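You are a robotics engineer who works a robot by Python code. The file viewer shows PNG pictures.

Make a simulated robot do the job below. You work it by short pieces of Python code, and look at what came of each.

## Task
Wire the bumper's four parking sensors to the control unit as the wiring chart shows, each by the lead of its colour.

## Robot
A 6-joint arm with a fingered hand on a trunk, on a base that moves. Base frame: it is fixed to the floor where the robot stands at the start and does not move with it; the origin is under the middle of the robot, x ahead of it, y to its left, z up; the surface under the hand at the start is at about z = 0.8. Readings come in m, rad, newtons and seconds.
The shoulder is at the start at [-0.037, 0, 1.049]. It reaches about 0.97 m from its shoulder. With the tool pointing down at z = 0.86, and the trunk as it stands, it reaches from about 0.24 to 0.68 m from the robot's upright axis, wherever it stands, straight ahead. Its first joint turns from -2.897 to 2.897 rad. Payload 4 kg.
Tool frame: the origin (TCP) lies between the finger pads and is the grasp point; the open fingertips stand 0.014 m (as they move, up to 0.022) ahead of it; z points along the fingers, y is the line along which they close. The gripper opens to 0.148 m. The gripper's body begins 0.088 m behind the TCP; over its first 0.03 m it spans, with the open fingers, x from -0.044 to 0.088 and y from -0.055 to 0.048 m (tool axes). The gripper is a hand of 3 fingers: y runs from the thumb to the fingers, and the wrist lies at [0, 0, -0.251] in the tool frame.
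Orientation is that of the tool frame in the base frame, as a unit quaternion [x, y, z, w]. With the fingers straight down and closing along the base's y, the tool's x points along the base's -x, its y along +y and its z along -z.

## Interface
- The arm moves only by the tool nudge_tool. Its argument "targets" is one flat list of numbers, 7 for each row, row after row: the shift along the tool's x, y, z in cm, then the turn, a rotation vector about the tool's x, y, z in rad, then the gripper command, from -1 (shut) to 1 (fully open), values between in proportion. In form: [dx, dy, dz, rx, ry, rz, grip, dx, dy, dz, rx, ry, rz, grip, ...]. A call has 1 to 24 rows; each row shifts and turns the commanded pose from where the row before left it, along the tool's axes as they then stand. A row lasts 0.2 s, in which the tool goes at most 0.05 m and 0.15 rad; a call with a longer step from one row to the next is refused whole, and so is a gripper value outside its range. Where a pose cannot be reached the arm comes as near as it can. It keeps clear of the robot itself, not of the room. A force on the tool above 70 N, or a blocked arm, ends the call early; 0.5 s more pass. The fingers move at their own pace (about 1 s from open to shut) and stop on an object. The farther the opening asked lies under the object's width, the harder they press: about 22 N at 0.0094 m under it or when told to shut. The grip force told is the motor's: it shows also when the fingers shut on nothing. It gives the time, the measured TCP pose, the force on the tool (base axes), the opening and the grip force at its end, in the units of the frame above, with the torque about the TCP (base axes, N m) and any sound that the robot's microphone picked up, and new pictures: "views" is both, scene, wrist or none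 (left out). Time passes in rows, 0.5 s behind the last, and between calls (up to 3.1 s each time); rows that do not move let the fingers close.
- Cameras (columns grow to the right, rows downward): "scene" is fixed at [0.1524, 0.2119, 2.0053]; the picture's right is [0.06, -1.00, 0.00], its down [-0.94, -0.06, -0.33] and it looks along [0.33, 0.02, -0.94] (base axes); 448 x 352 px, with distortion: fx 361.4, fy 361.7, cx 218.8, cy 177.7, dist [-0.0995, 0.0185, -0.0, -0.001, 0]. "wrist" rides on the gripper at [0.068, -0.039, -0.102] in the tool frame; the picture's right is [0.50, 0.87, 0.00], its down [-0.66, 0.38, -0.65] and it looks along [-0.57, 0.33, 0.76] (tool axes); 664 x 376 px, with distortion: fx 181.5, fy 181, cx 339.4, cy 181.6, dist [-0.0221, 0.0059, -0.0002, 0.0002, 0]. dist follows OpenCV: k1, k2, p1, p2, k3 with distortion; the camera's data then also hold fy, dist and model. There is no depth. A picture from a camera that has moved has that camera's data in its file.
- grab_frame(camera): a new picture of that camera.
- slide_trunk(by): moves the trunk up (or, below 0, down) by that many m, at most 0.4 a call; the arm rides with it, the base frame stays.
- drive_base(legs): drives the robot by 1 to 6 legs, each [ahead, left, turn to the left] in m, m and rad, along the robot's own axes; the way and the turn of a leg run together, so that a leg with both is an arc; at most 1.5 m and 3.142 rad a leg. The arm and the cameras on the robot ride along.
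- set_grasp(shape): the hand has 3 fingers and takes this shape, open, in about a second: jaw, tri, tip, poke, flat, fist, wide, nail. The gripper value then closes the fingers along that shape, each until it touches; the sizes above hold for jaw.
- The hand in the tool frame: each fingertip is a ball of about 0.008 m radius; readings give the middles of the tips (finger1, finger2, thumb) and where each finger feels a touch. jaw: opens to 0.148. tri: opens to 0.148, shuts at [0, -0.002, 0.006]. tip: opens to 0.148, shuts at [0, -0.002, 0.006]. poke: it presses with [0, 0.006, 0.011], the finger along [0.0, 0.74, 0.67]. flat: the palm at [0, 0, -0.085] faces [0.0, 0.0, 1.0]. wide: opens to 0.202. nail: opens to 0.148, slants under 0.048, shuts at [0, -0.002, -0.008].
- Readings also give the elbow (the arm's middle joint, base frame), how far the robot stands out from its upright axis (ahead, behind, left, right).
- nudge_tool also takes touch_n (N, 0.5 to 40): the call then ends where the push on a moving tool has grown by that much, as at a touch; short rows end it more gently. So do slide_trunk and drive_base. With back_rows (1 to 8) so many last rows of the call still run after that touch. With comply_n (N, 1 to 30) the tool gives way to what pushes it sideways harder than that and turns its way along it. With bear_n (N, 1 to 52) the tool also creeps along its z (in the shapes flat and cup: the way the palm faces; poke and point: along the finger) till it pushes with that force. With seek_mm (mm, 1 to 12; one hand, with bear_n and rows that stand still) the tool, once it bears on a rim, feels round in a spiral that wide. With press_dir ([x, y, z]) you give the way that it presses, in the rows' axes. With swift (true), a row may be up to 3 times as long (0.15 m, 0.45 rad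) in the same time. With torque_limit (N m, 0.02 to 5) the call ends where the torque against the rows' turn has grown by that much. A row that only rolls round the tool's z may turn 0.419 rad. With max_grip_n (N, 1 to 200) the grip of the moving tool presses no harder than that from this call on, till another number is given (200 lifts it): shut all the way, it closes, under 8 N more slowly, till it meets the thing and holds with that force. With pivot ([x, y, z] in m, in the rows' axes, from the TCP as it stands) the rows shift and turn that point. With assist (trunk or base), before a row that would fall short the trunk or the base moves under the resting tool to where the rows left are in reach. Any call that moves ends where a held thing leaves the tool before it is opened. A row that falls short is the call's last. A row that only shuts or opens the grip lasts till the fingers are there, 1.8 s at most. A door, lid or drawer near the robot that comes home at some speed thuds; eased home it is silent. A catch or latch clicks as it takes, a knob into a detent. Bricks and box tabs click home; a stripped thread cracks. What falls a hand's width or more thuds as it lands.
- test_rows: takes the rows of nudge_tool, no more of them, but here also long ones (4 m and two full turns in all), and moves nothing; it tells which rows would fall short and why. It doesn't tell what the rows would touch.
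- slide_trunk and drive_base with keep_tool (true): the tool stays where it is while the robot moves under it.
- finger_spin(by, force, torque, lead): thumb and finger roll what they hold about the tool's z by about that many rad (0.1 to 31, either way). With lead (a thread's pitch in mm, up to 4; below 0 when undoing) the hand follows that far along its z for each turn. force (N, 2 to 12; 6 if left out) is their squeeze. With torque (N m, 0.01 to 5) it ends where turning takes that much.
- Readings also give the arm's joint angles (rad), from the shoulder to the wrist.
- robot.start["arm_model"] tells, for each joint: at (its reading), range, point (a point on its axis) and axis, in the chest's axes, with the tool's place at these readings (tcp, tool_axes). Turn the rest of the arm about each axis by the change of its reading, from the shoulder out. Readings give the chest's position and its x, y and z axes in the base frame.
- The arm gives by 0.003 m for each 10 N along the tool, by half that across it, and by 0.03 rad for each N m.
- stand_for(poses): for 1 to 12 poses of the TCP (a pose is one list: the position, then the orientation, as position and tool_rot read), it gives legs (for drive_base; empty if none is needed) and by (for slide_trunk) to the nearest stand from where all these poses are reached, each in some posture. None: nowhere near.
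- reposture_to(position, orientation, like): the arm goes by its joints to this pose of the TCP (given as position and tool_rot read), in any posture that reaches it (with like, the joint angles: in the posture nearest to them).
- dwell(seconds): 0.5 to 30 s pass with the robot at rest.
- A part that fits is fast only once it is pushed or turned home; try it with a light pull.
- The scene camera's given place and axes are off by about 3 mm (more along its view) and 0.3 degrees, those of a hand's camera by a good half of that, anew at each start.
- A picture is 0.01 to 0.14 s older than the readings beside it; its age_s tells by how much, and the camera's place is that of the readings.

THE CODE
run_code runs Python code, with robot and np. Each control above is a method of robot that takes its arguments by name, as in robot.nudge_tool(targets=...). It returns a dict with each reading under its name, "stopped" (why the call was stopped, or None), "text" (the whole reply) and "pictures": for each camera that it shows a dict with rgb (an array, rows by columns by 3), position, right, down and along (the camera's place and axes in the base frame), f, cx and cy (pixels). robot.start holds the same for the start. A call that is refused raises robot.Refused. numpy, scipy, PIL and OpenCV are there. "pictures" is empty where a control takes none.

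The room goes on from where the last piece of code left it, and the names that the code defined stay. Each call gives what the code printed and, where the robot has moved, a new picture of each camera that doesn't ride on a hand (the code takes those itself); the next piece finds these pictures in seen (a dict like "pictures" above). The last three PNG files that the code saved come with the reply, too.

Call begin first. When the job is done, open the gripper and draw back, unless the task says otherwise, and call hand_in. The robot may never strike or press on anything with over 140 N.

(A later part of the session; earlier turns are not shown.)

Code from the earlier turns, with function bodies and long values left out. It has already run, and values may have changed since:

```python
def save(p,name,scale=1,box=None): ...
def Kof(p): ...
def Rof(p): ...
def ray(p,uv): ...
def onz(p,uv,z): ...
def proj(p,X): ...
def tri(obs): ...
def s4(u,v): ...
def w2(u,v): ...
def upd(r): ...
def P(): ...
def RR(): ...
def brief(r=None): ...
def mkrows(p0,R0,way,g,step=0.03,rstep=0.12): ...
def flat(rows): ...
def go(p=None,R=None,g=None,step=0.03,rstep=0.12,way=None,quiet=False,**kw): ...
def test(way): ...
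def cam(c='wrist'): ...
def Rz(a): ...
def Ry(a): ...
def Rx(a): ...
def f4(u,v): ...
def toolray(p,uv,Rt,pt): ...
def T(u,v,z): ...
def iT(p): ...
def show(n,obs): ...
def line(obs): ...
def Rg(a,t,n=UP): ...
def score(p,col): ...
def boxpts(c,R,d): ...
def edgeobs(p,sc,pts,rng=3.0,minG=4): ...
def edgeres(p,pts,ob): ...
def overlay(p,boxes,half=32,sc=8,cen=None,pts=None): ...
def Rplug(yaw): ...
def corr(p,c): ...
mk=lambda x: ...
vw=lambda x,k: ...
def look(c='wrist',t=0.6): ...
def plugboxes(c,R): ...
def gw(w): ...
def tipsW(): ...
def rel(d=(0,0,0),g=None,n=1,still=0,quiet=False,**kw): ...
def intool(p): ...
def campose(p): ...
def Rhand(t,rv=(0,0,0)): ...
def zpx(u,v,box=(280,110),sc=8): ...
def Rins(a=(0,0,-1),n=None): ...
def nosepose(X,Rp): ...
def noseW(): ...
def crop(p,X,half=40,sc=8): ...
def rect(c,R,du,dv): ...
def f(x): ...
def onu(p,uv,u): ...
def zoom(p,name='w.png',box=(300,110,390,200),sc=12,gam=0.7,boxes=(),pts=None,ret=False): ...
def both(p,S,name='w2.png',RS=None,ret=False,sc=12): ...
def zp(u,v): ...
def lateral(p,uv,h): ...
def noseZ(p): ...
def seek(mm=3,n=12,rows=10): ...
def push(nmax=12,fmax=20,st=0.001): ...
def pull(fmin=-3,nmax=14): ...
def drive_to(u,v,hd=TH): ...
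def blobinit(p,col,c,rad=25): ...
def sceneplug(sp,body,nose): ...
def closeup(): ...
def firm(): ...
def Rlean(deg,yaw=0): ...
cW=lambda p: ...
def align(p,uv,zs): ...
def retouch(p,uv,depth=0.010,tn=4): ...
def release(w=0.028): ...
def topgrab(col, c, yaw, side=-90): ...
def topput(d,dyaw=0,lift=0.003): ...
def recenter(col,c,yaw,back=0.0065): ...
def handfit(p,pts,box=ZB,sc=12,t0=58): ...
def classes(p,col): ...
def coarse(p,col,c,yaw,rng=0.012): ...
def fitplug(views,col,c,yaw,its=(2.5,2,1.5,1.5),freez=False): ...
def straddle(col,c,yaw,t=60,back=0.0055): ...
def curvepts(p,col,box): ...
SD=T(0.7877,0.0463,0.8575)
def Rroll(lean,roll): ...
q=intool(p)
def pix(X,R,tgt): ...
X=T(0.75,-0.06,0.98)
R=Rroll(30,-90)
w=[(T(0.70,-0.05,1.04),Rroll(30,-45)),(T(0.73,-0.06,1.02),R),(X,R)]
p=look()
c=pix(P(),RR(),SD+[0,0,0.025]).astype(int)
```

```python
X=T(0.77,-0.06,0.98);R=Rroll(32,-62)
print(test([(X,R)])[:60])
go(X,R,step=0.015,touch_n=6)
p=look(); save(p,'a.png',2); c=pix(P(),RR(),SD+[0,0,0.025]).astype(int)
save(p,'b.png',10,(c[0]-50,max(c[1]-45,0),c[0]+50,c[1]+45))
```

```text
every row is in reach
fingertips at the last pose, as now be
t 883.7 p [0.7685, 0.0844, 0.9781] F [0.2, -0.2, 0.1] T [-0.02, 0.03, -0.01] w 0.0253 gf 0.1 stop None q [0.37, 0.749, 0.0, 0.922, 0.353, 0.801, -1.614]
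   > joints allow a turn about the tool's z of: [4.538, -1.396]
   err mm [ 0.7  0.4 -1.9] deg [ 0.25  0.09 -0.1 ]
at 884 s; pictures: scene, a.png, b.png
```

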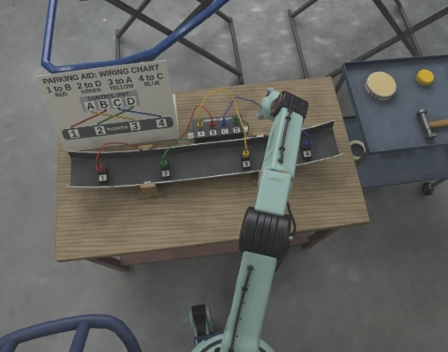

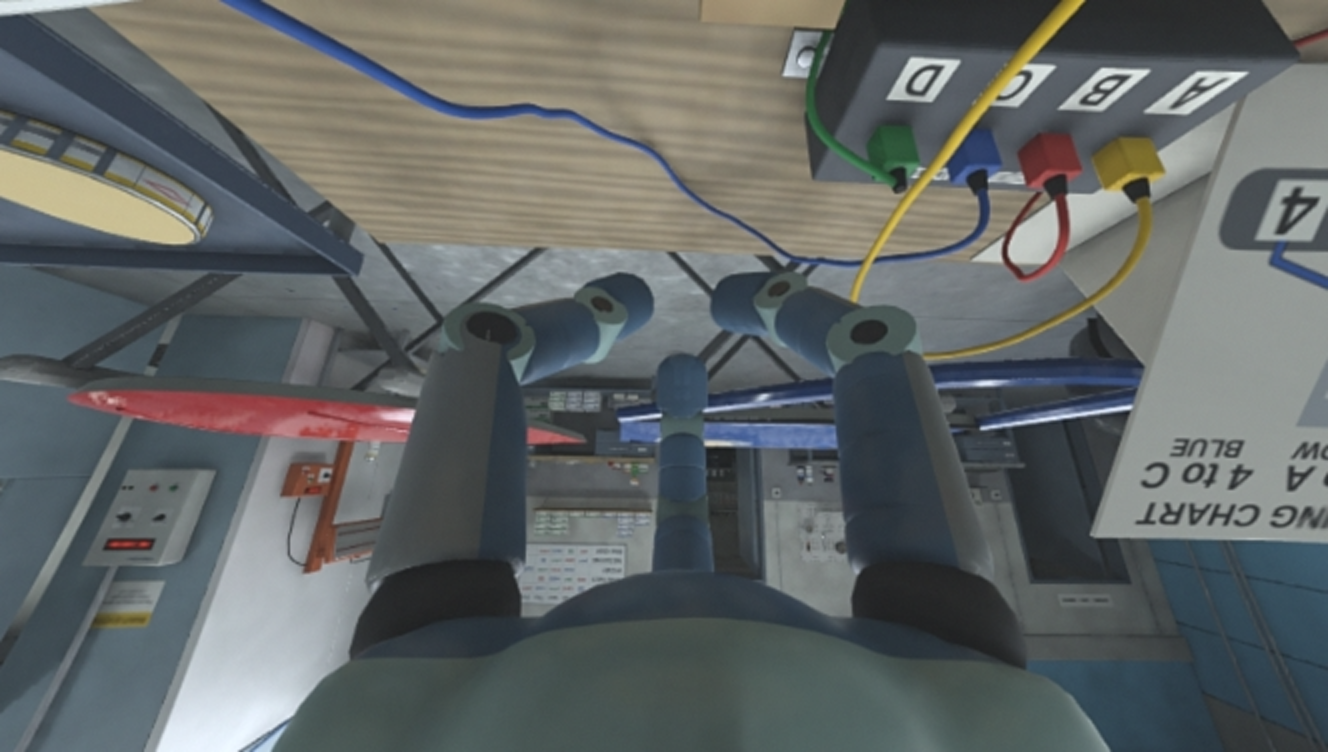

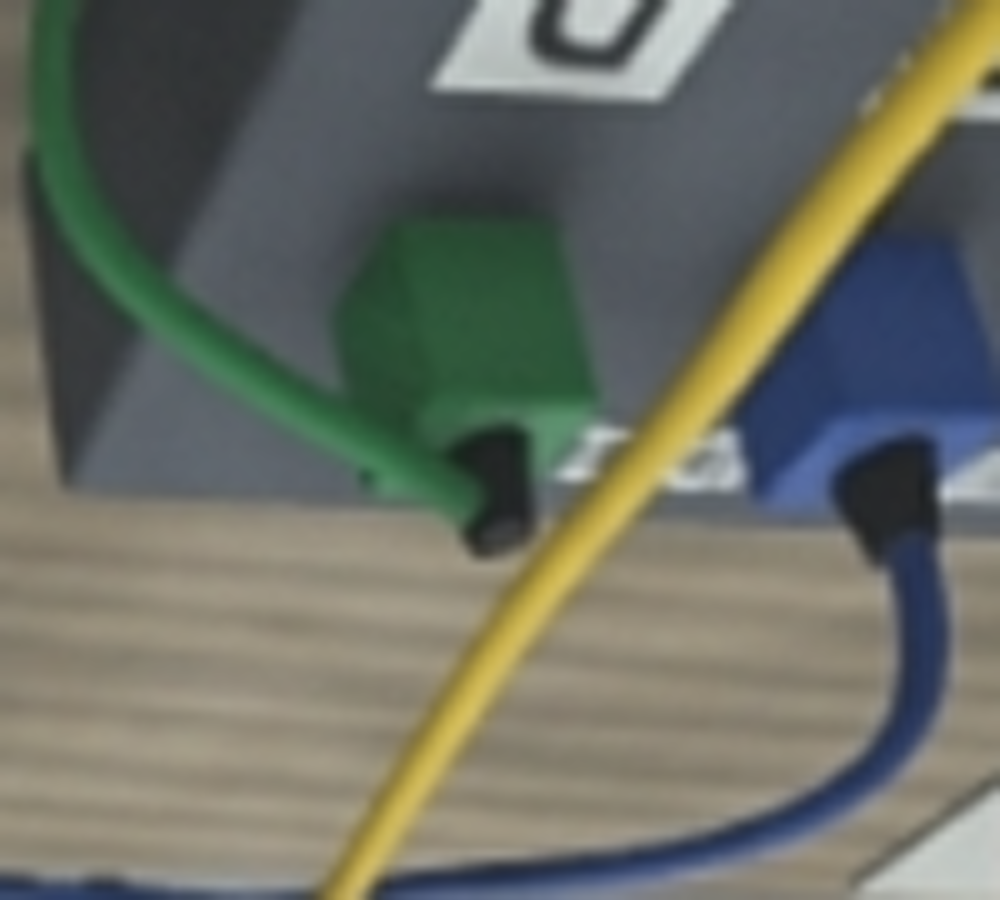

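```python
save(p,'u.png',6,(400,0,620,130))
def best(tgt,cands):
    for X,R in cands: print(np.round(iT(X),3),pix(X,R,tgt))
S4=T(0.662,-0.182,0.85)
R=Rlean(25,0)
X=T(0.62,-0.20,0.99)
print(pix(X,R,S4))
w=[(T(0.72,-0.08,1.04),Rroll(30,-50)),(T(0.64,-0.14,1.04),R),(X,R)]
t=test(w);print(t[:200])
if t.startswith('every'):
    go(way=w,step=0.02,touch_n=6)
    p=look(); save(p,'a.png',2); c=pix(P(),RR(),S4).astype(int)
    save(p,'b.png',8,(c[0]-50,max(c[1]-45,0),c[0]+50,c[1]+45))
```

```text
[333.  81.]
every row is in reach
fingertips at the last pose, as now bent (base frame): [[0.654, -0.062, 0.991], [0.661, -0.097, 0.991], [0.63, -0.084, 0.978]]
t 895.3 p [0.645, -0.0812, 0.9916] F [-0.2, -0.1, -0.3] T [-0.01, 0.0, -0.01] w 0.0253 gf 0.0 stop None q [0.674, 0.599, 0.0, 1.176, 0.473, 0.913, -0.881]
   > joints allow a turn about the tool's z of: [3.84, -2.094]
   err mm [-1.4  0.2  1.6] deg [-0.11 -0.44 -0.26]
at 896 s; pictures: scene, u.png, a.png, b.png
```

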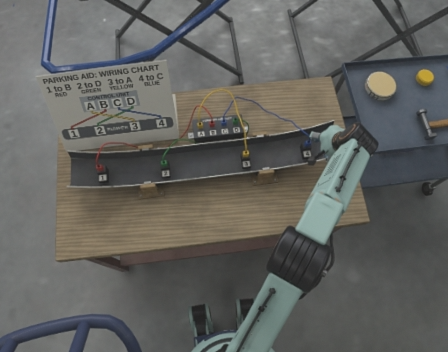

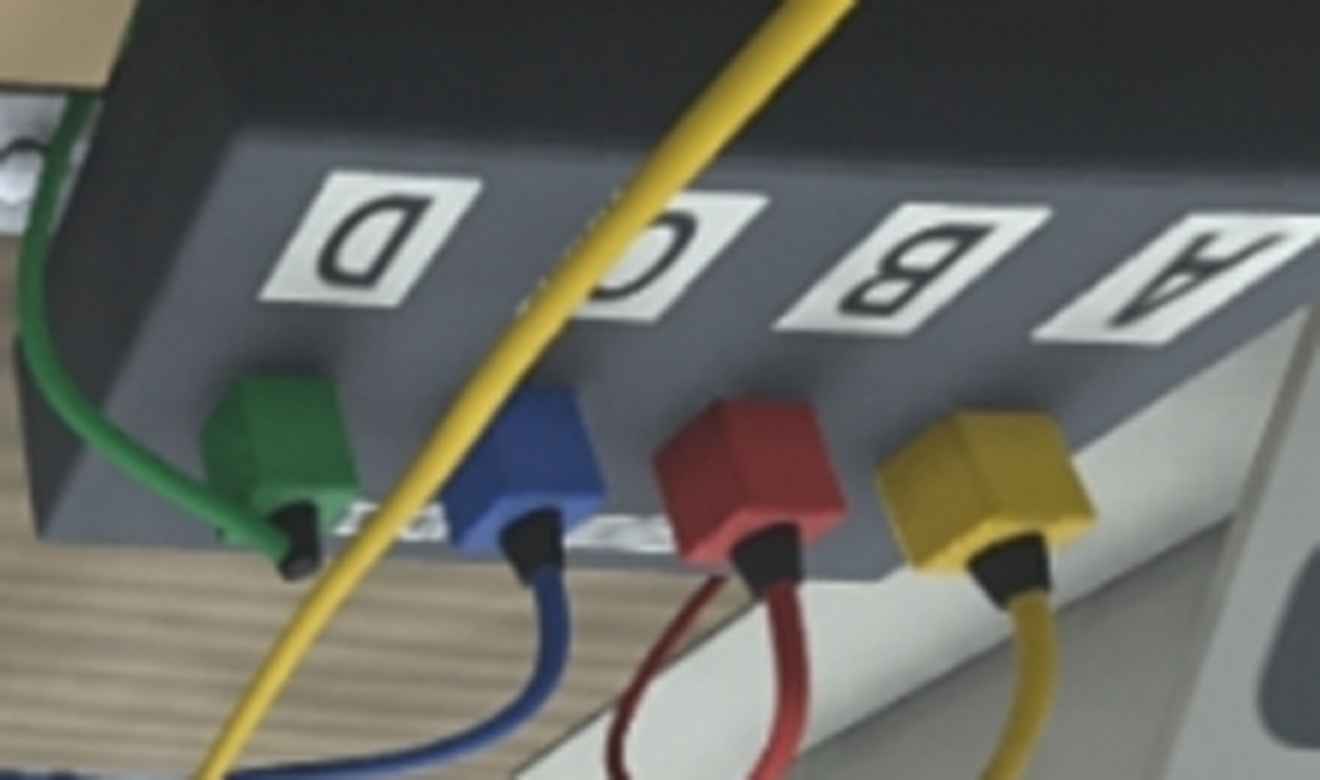

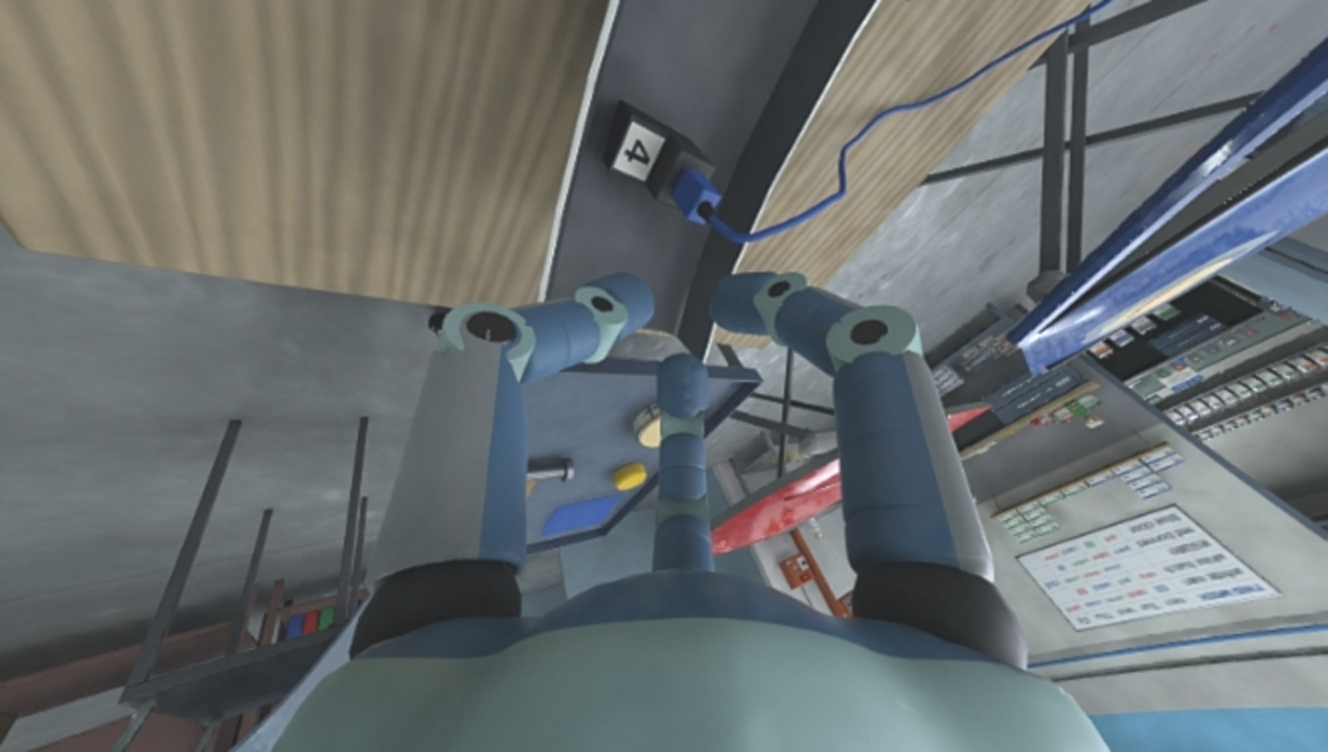

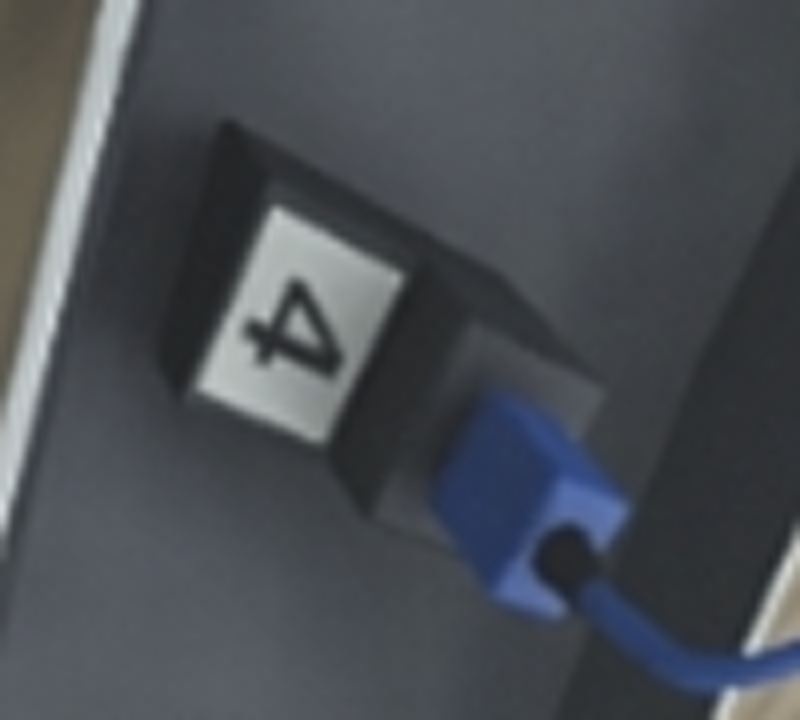

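```python
R=Rlean(25,0)
w=[(T(0.56,-0.15,1.04),R),(T(0.55,0.28,1.04),R),(T(0.58,0.30,1.0),R)]
t=test(w+[(T(0.58,0.50,1.0),R)]);print(t[:200])
if t.startswith('every'):
    go(way=w,step=0.03)
    p2=look(); save(p2,'a.png',2)
    go(T(0.58,0.50,1.0),R,step=0.02,touch_n=6)
    p1=look(); save(p1,'b.png',2)
```

```text
every row is in reach
fingertips at the last pose, as now bent (base frame): [[0.483, 0.617, 1.0], [0.491, 0.583, 1.0], [0.46, 0.595, 0.987]]
t 900.6 p [0.5128, 0.4033, 1.0012] F [0.5, 1.7, -0.1] T [-0.02, -0.04, -0.01] w 0.0253 gf 0.2 stop None q [-0.307, 0.185, 0.0, 1.796, -0.311, 0.593, 0.51]
   > joints allow a turn about the tool's z of: [2.443, -3.491]
   err mm [-1.4  0.8  1.2] deg [-0.1   0.22  0.17]
t 909.5 p [0.4759, 0.5975, 1.0007] F [-0.3, -0.5, 0.5] T [0.02, 0.04, 0.03] w 0.0253 gf 0.0 stop None q [-0.668, 0.431, 0.0, 1.442, -0.501, 0.827, 0.922]
   > joints allow a turn about the tool's z of: [2.094, -3.84]
   err mm [-1.2 -1.5  0.7] deg [-0.1   0.22  0.17]
at 910 s; pictures: scene, a.png, b.png
```

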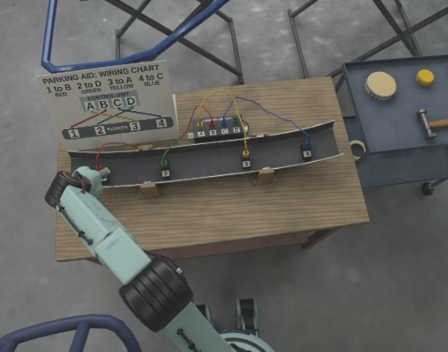

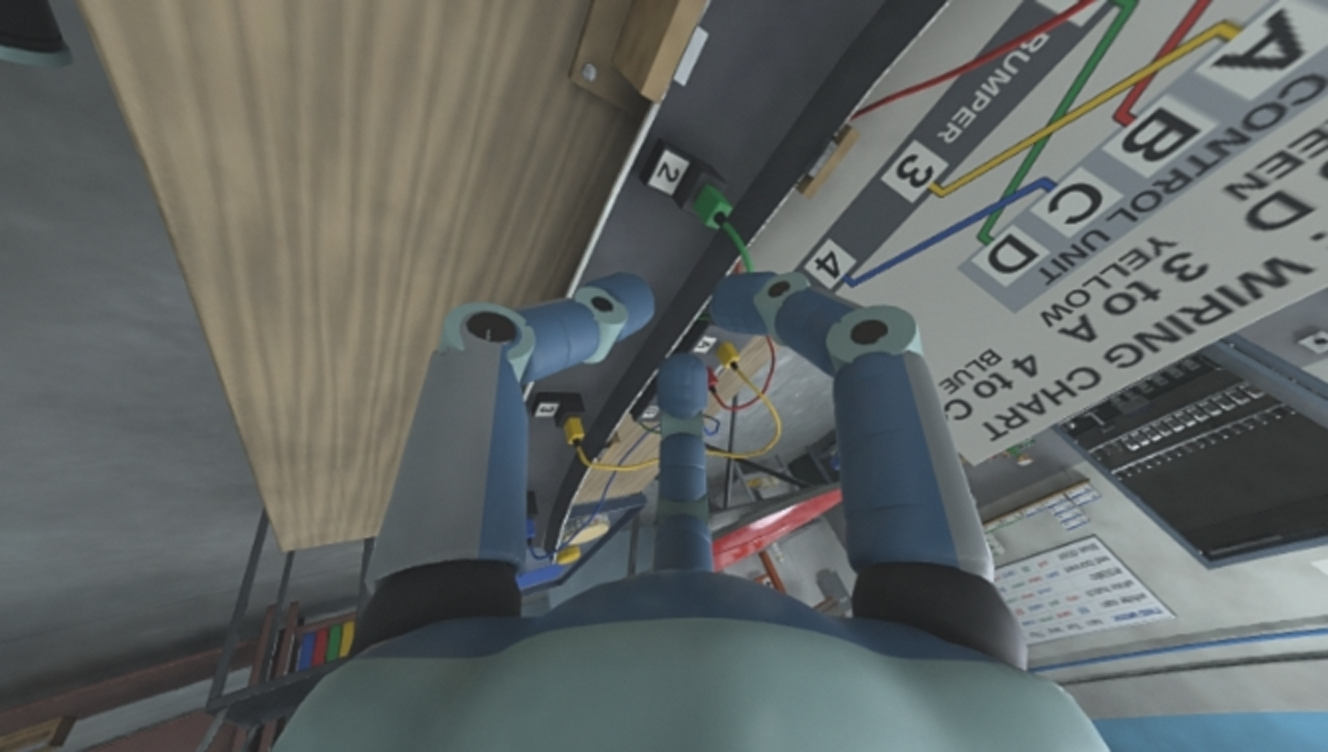

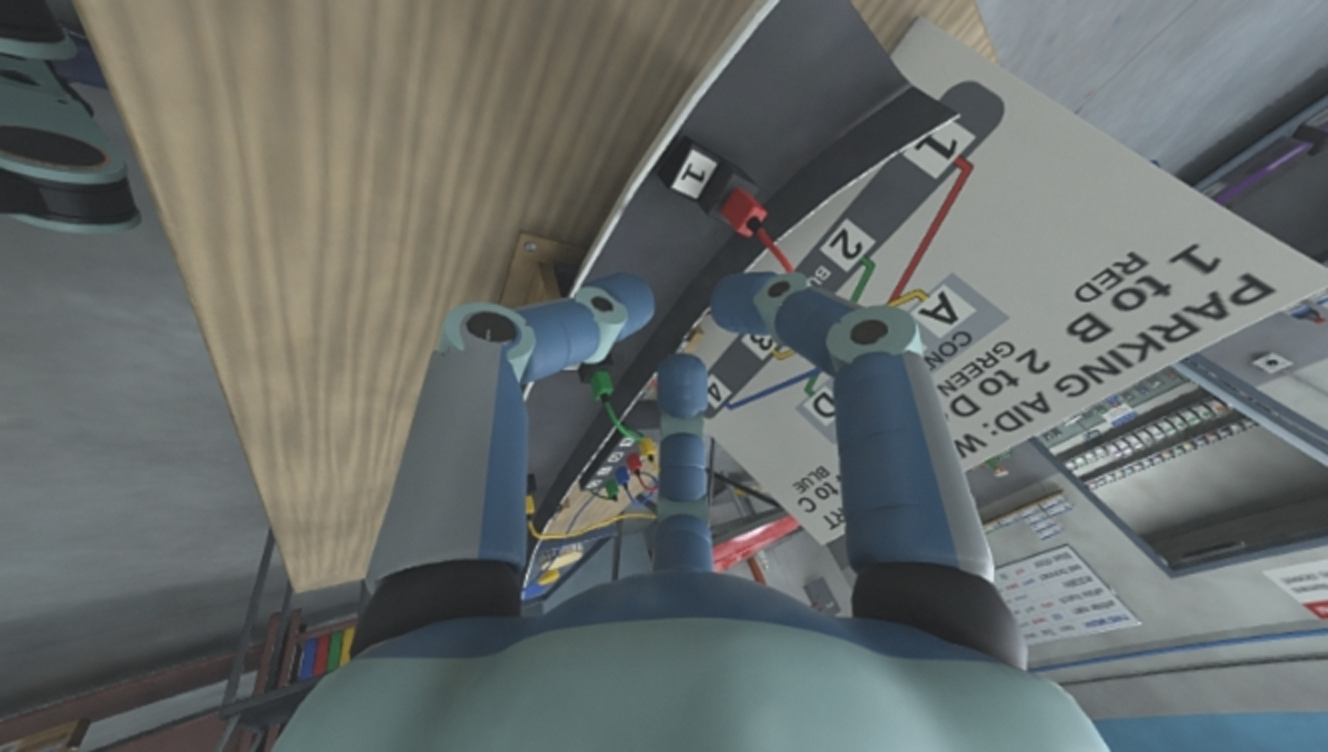

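```python
from PIL import Image
a=Image.fromarray(p2['rgb']).crop((310,60,390,130)).resize((640,560),Image.BICUBIC)
b=Image.fromarray(p1['rgb']).crop((320,60,400,130)).resize((640,560),Image.BICUBIC)
im=Image.new('RGB',(1280,560)); im.paste(a,(0,0)); im.paste(b,(640,0)); im.save('a.png')
w=[(T(0.50,0.40,1.05),Rlean(20,0)),(T(0.43,0.17,1.07),Rlean(5,0))]
t=test(w);print(t[:200])
if t.startswith('every'):
    go(way=w,step=0.03)
    rel(g=1,n=1,still=4)
robot.dwell(seconds=3)
s=look('scene')
box=(20,40,448,280)
im=Image.new('RGB',(1284,1440))
im.paste(Image.fromarray(robot.start['pictures']['scene']['rgb']).crop(box).resize((1284,720),Image.BICUBIC),(0,0))
im.paste(Image.fromarray(s['rgb']).crop(box).resize((1284,720),Image.BICUBIC),(0,720)); im.save('s.png')
```

```text
every row is in reach
fingertips at the last pose, as now bent (base frame): [[0.398, 0.267, 1.064], [0.405, 0.232, 1.065], [0.372, 0.245, 1.062]]
t 913.3 p [0.3907, 0.2489, 1.0686] F [-0.1, 0.6, 0.8] T [0.01, 0.0, -0.02] w 0.0253 gf 0.2 stop None q [-0.005, -0.12, 0.0, 1.918, 0.003, 1.075, 0.003]
   > joints allow a turn about the tool's z of: [2.967, -2.967]
   err mm [-0.3  2.  -1.4] deg [ 0.28 -0.1  -0.05]
t 915.5 p [0.3907, 0.2494, 1.0685] F [-1.5, 0.8, 0.1] T [0.02, 0.01, 0.0] w 0.1478 gf 0.1 stop None q [-0.009, -0.12, 0.0, 1.918, -0.002, 1.077, 0.009]
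   > mean force: [0.2, -0.14, 0.03]
   > joints allow a turn about the tool's z of: [2.967, -2.967]
   tips [[0.0713, 0.0413, 0.0058], [-0.0712, 0.0408, 0.006], [-0.0001, -0.0821, 0.0065]]
at 919 s; pictures: scene, a.png, s.png
```

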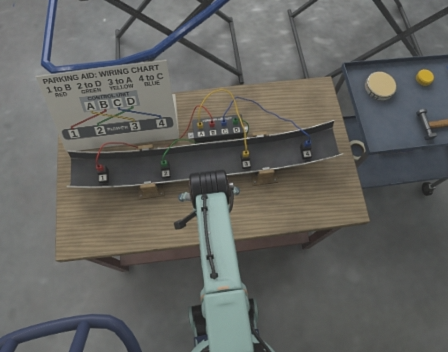

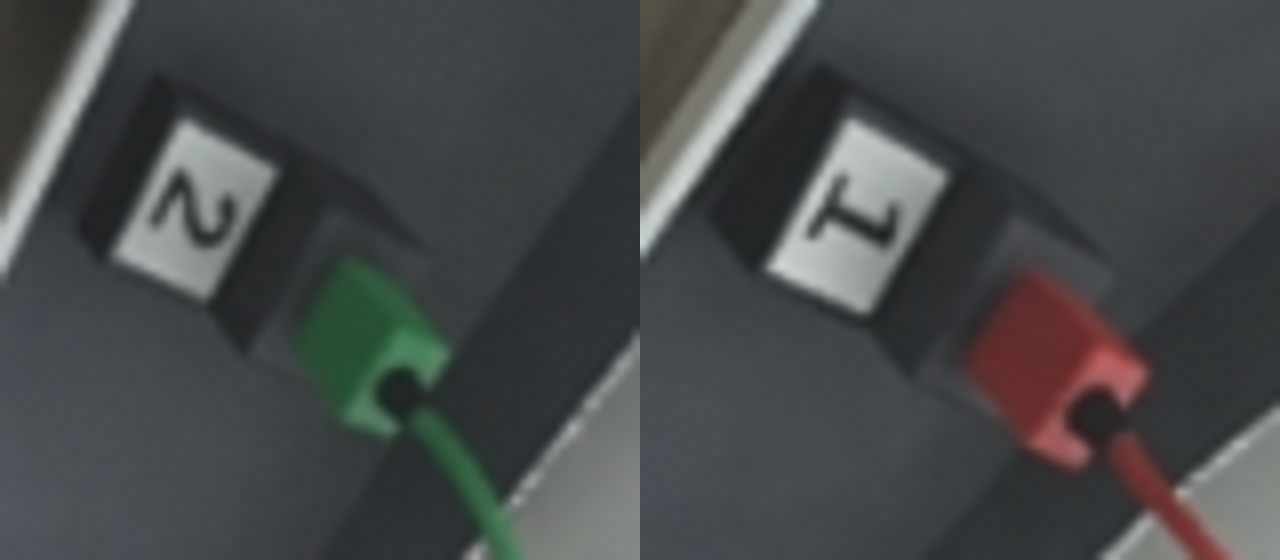

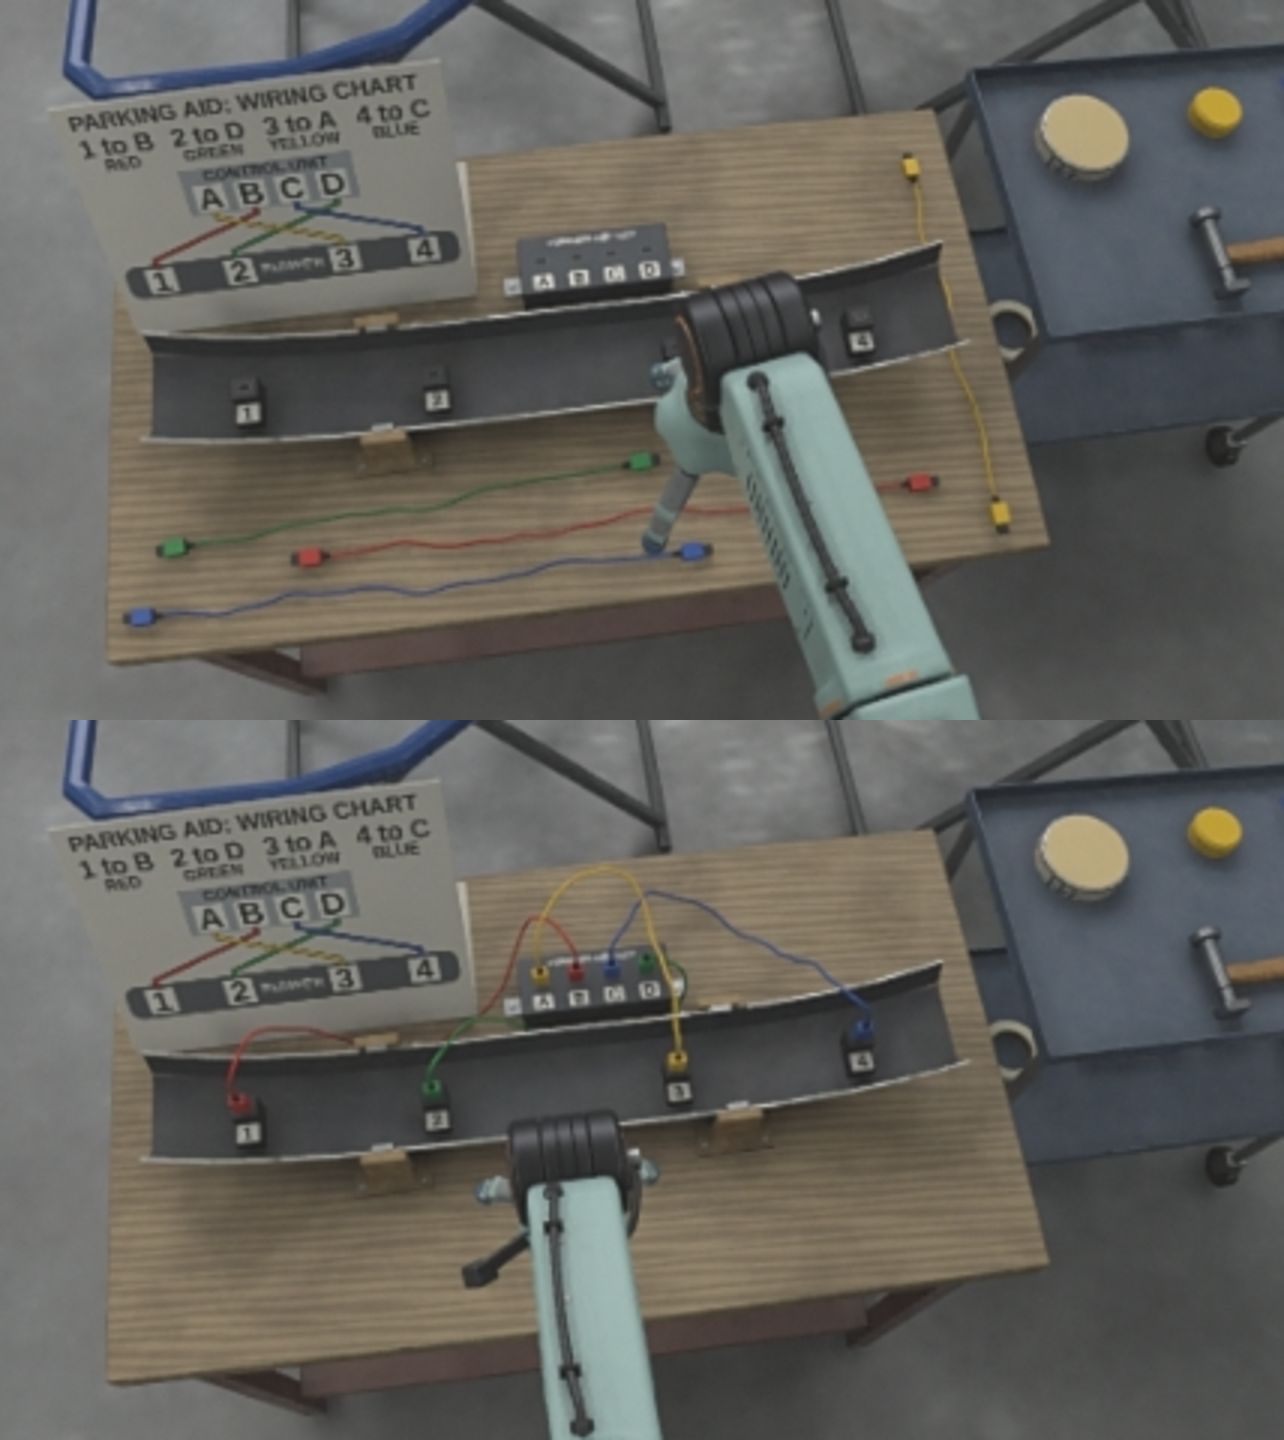

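Request:
hand_in()

```text
Handed in.
```

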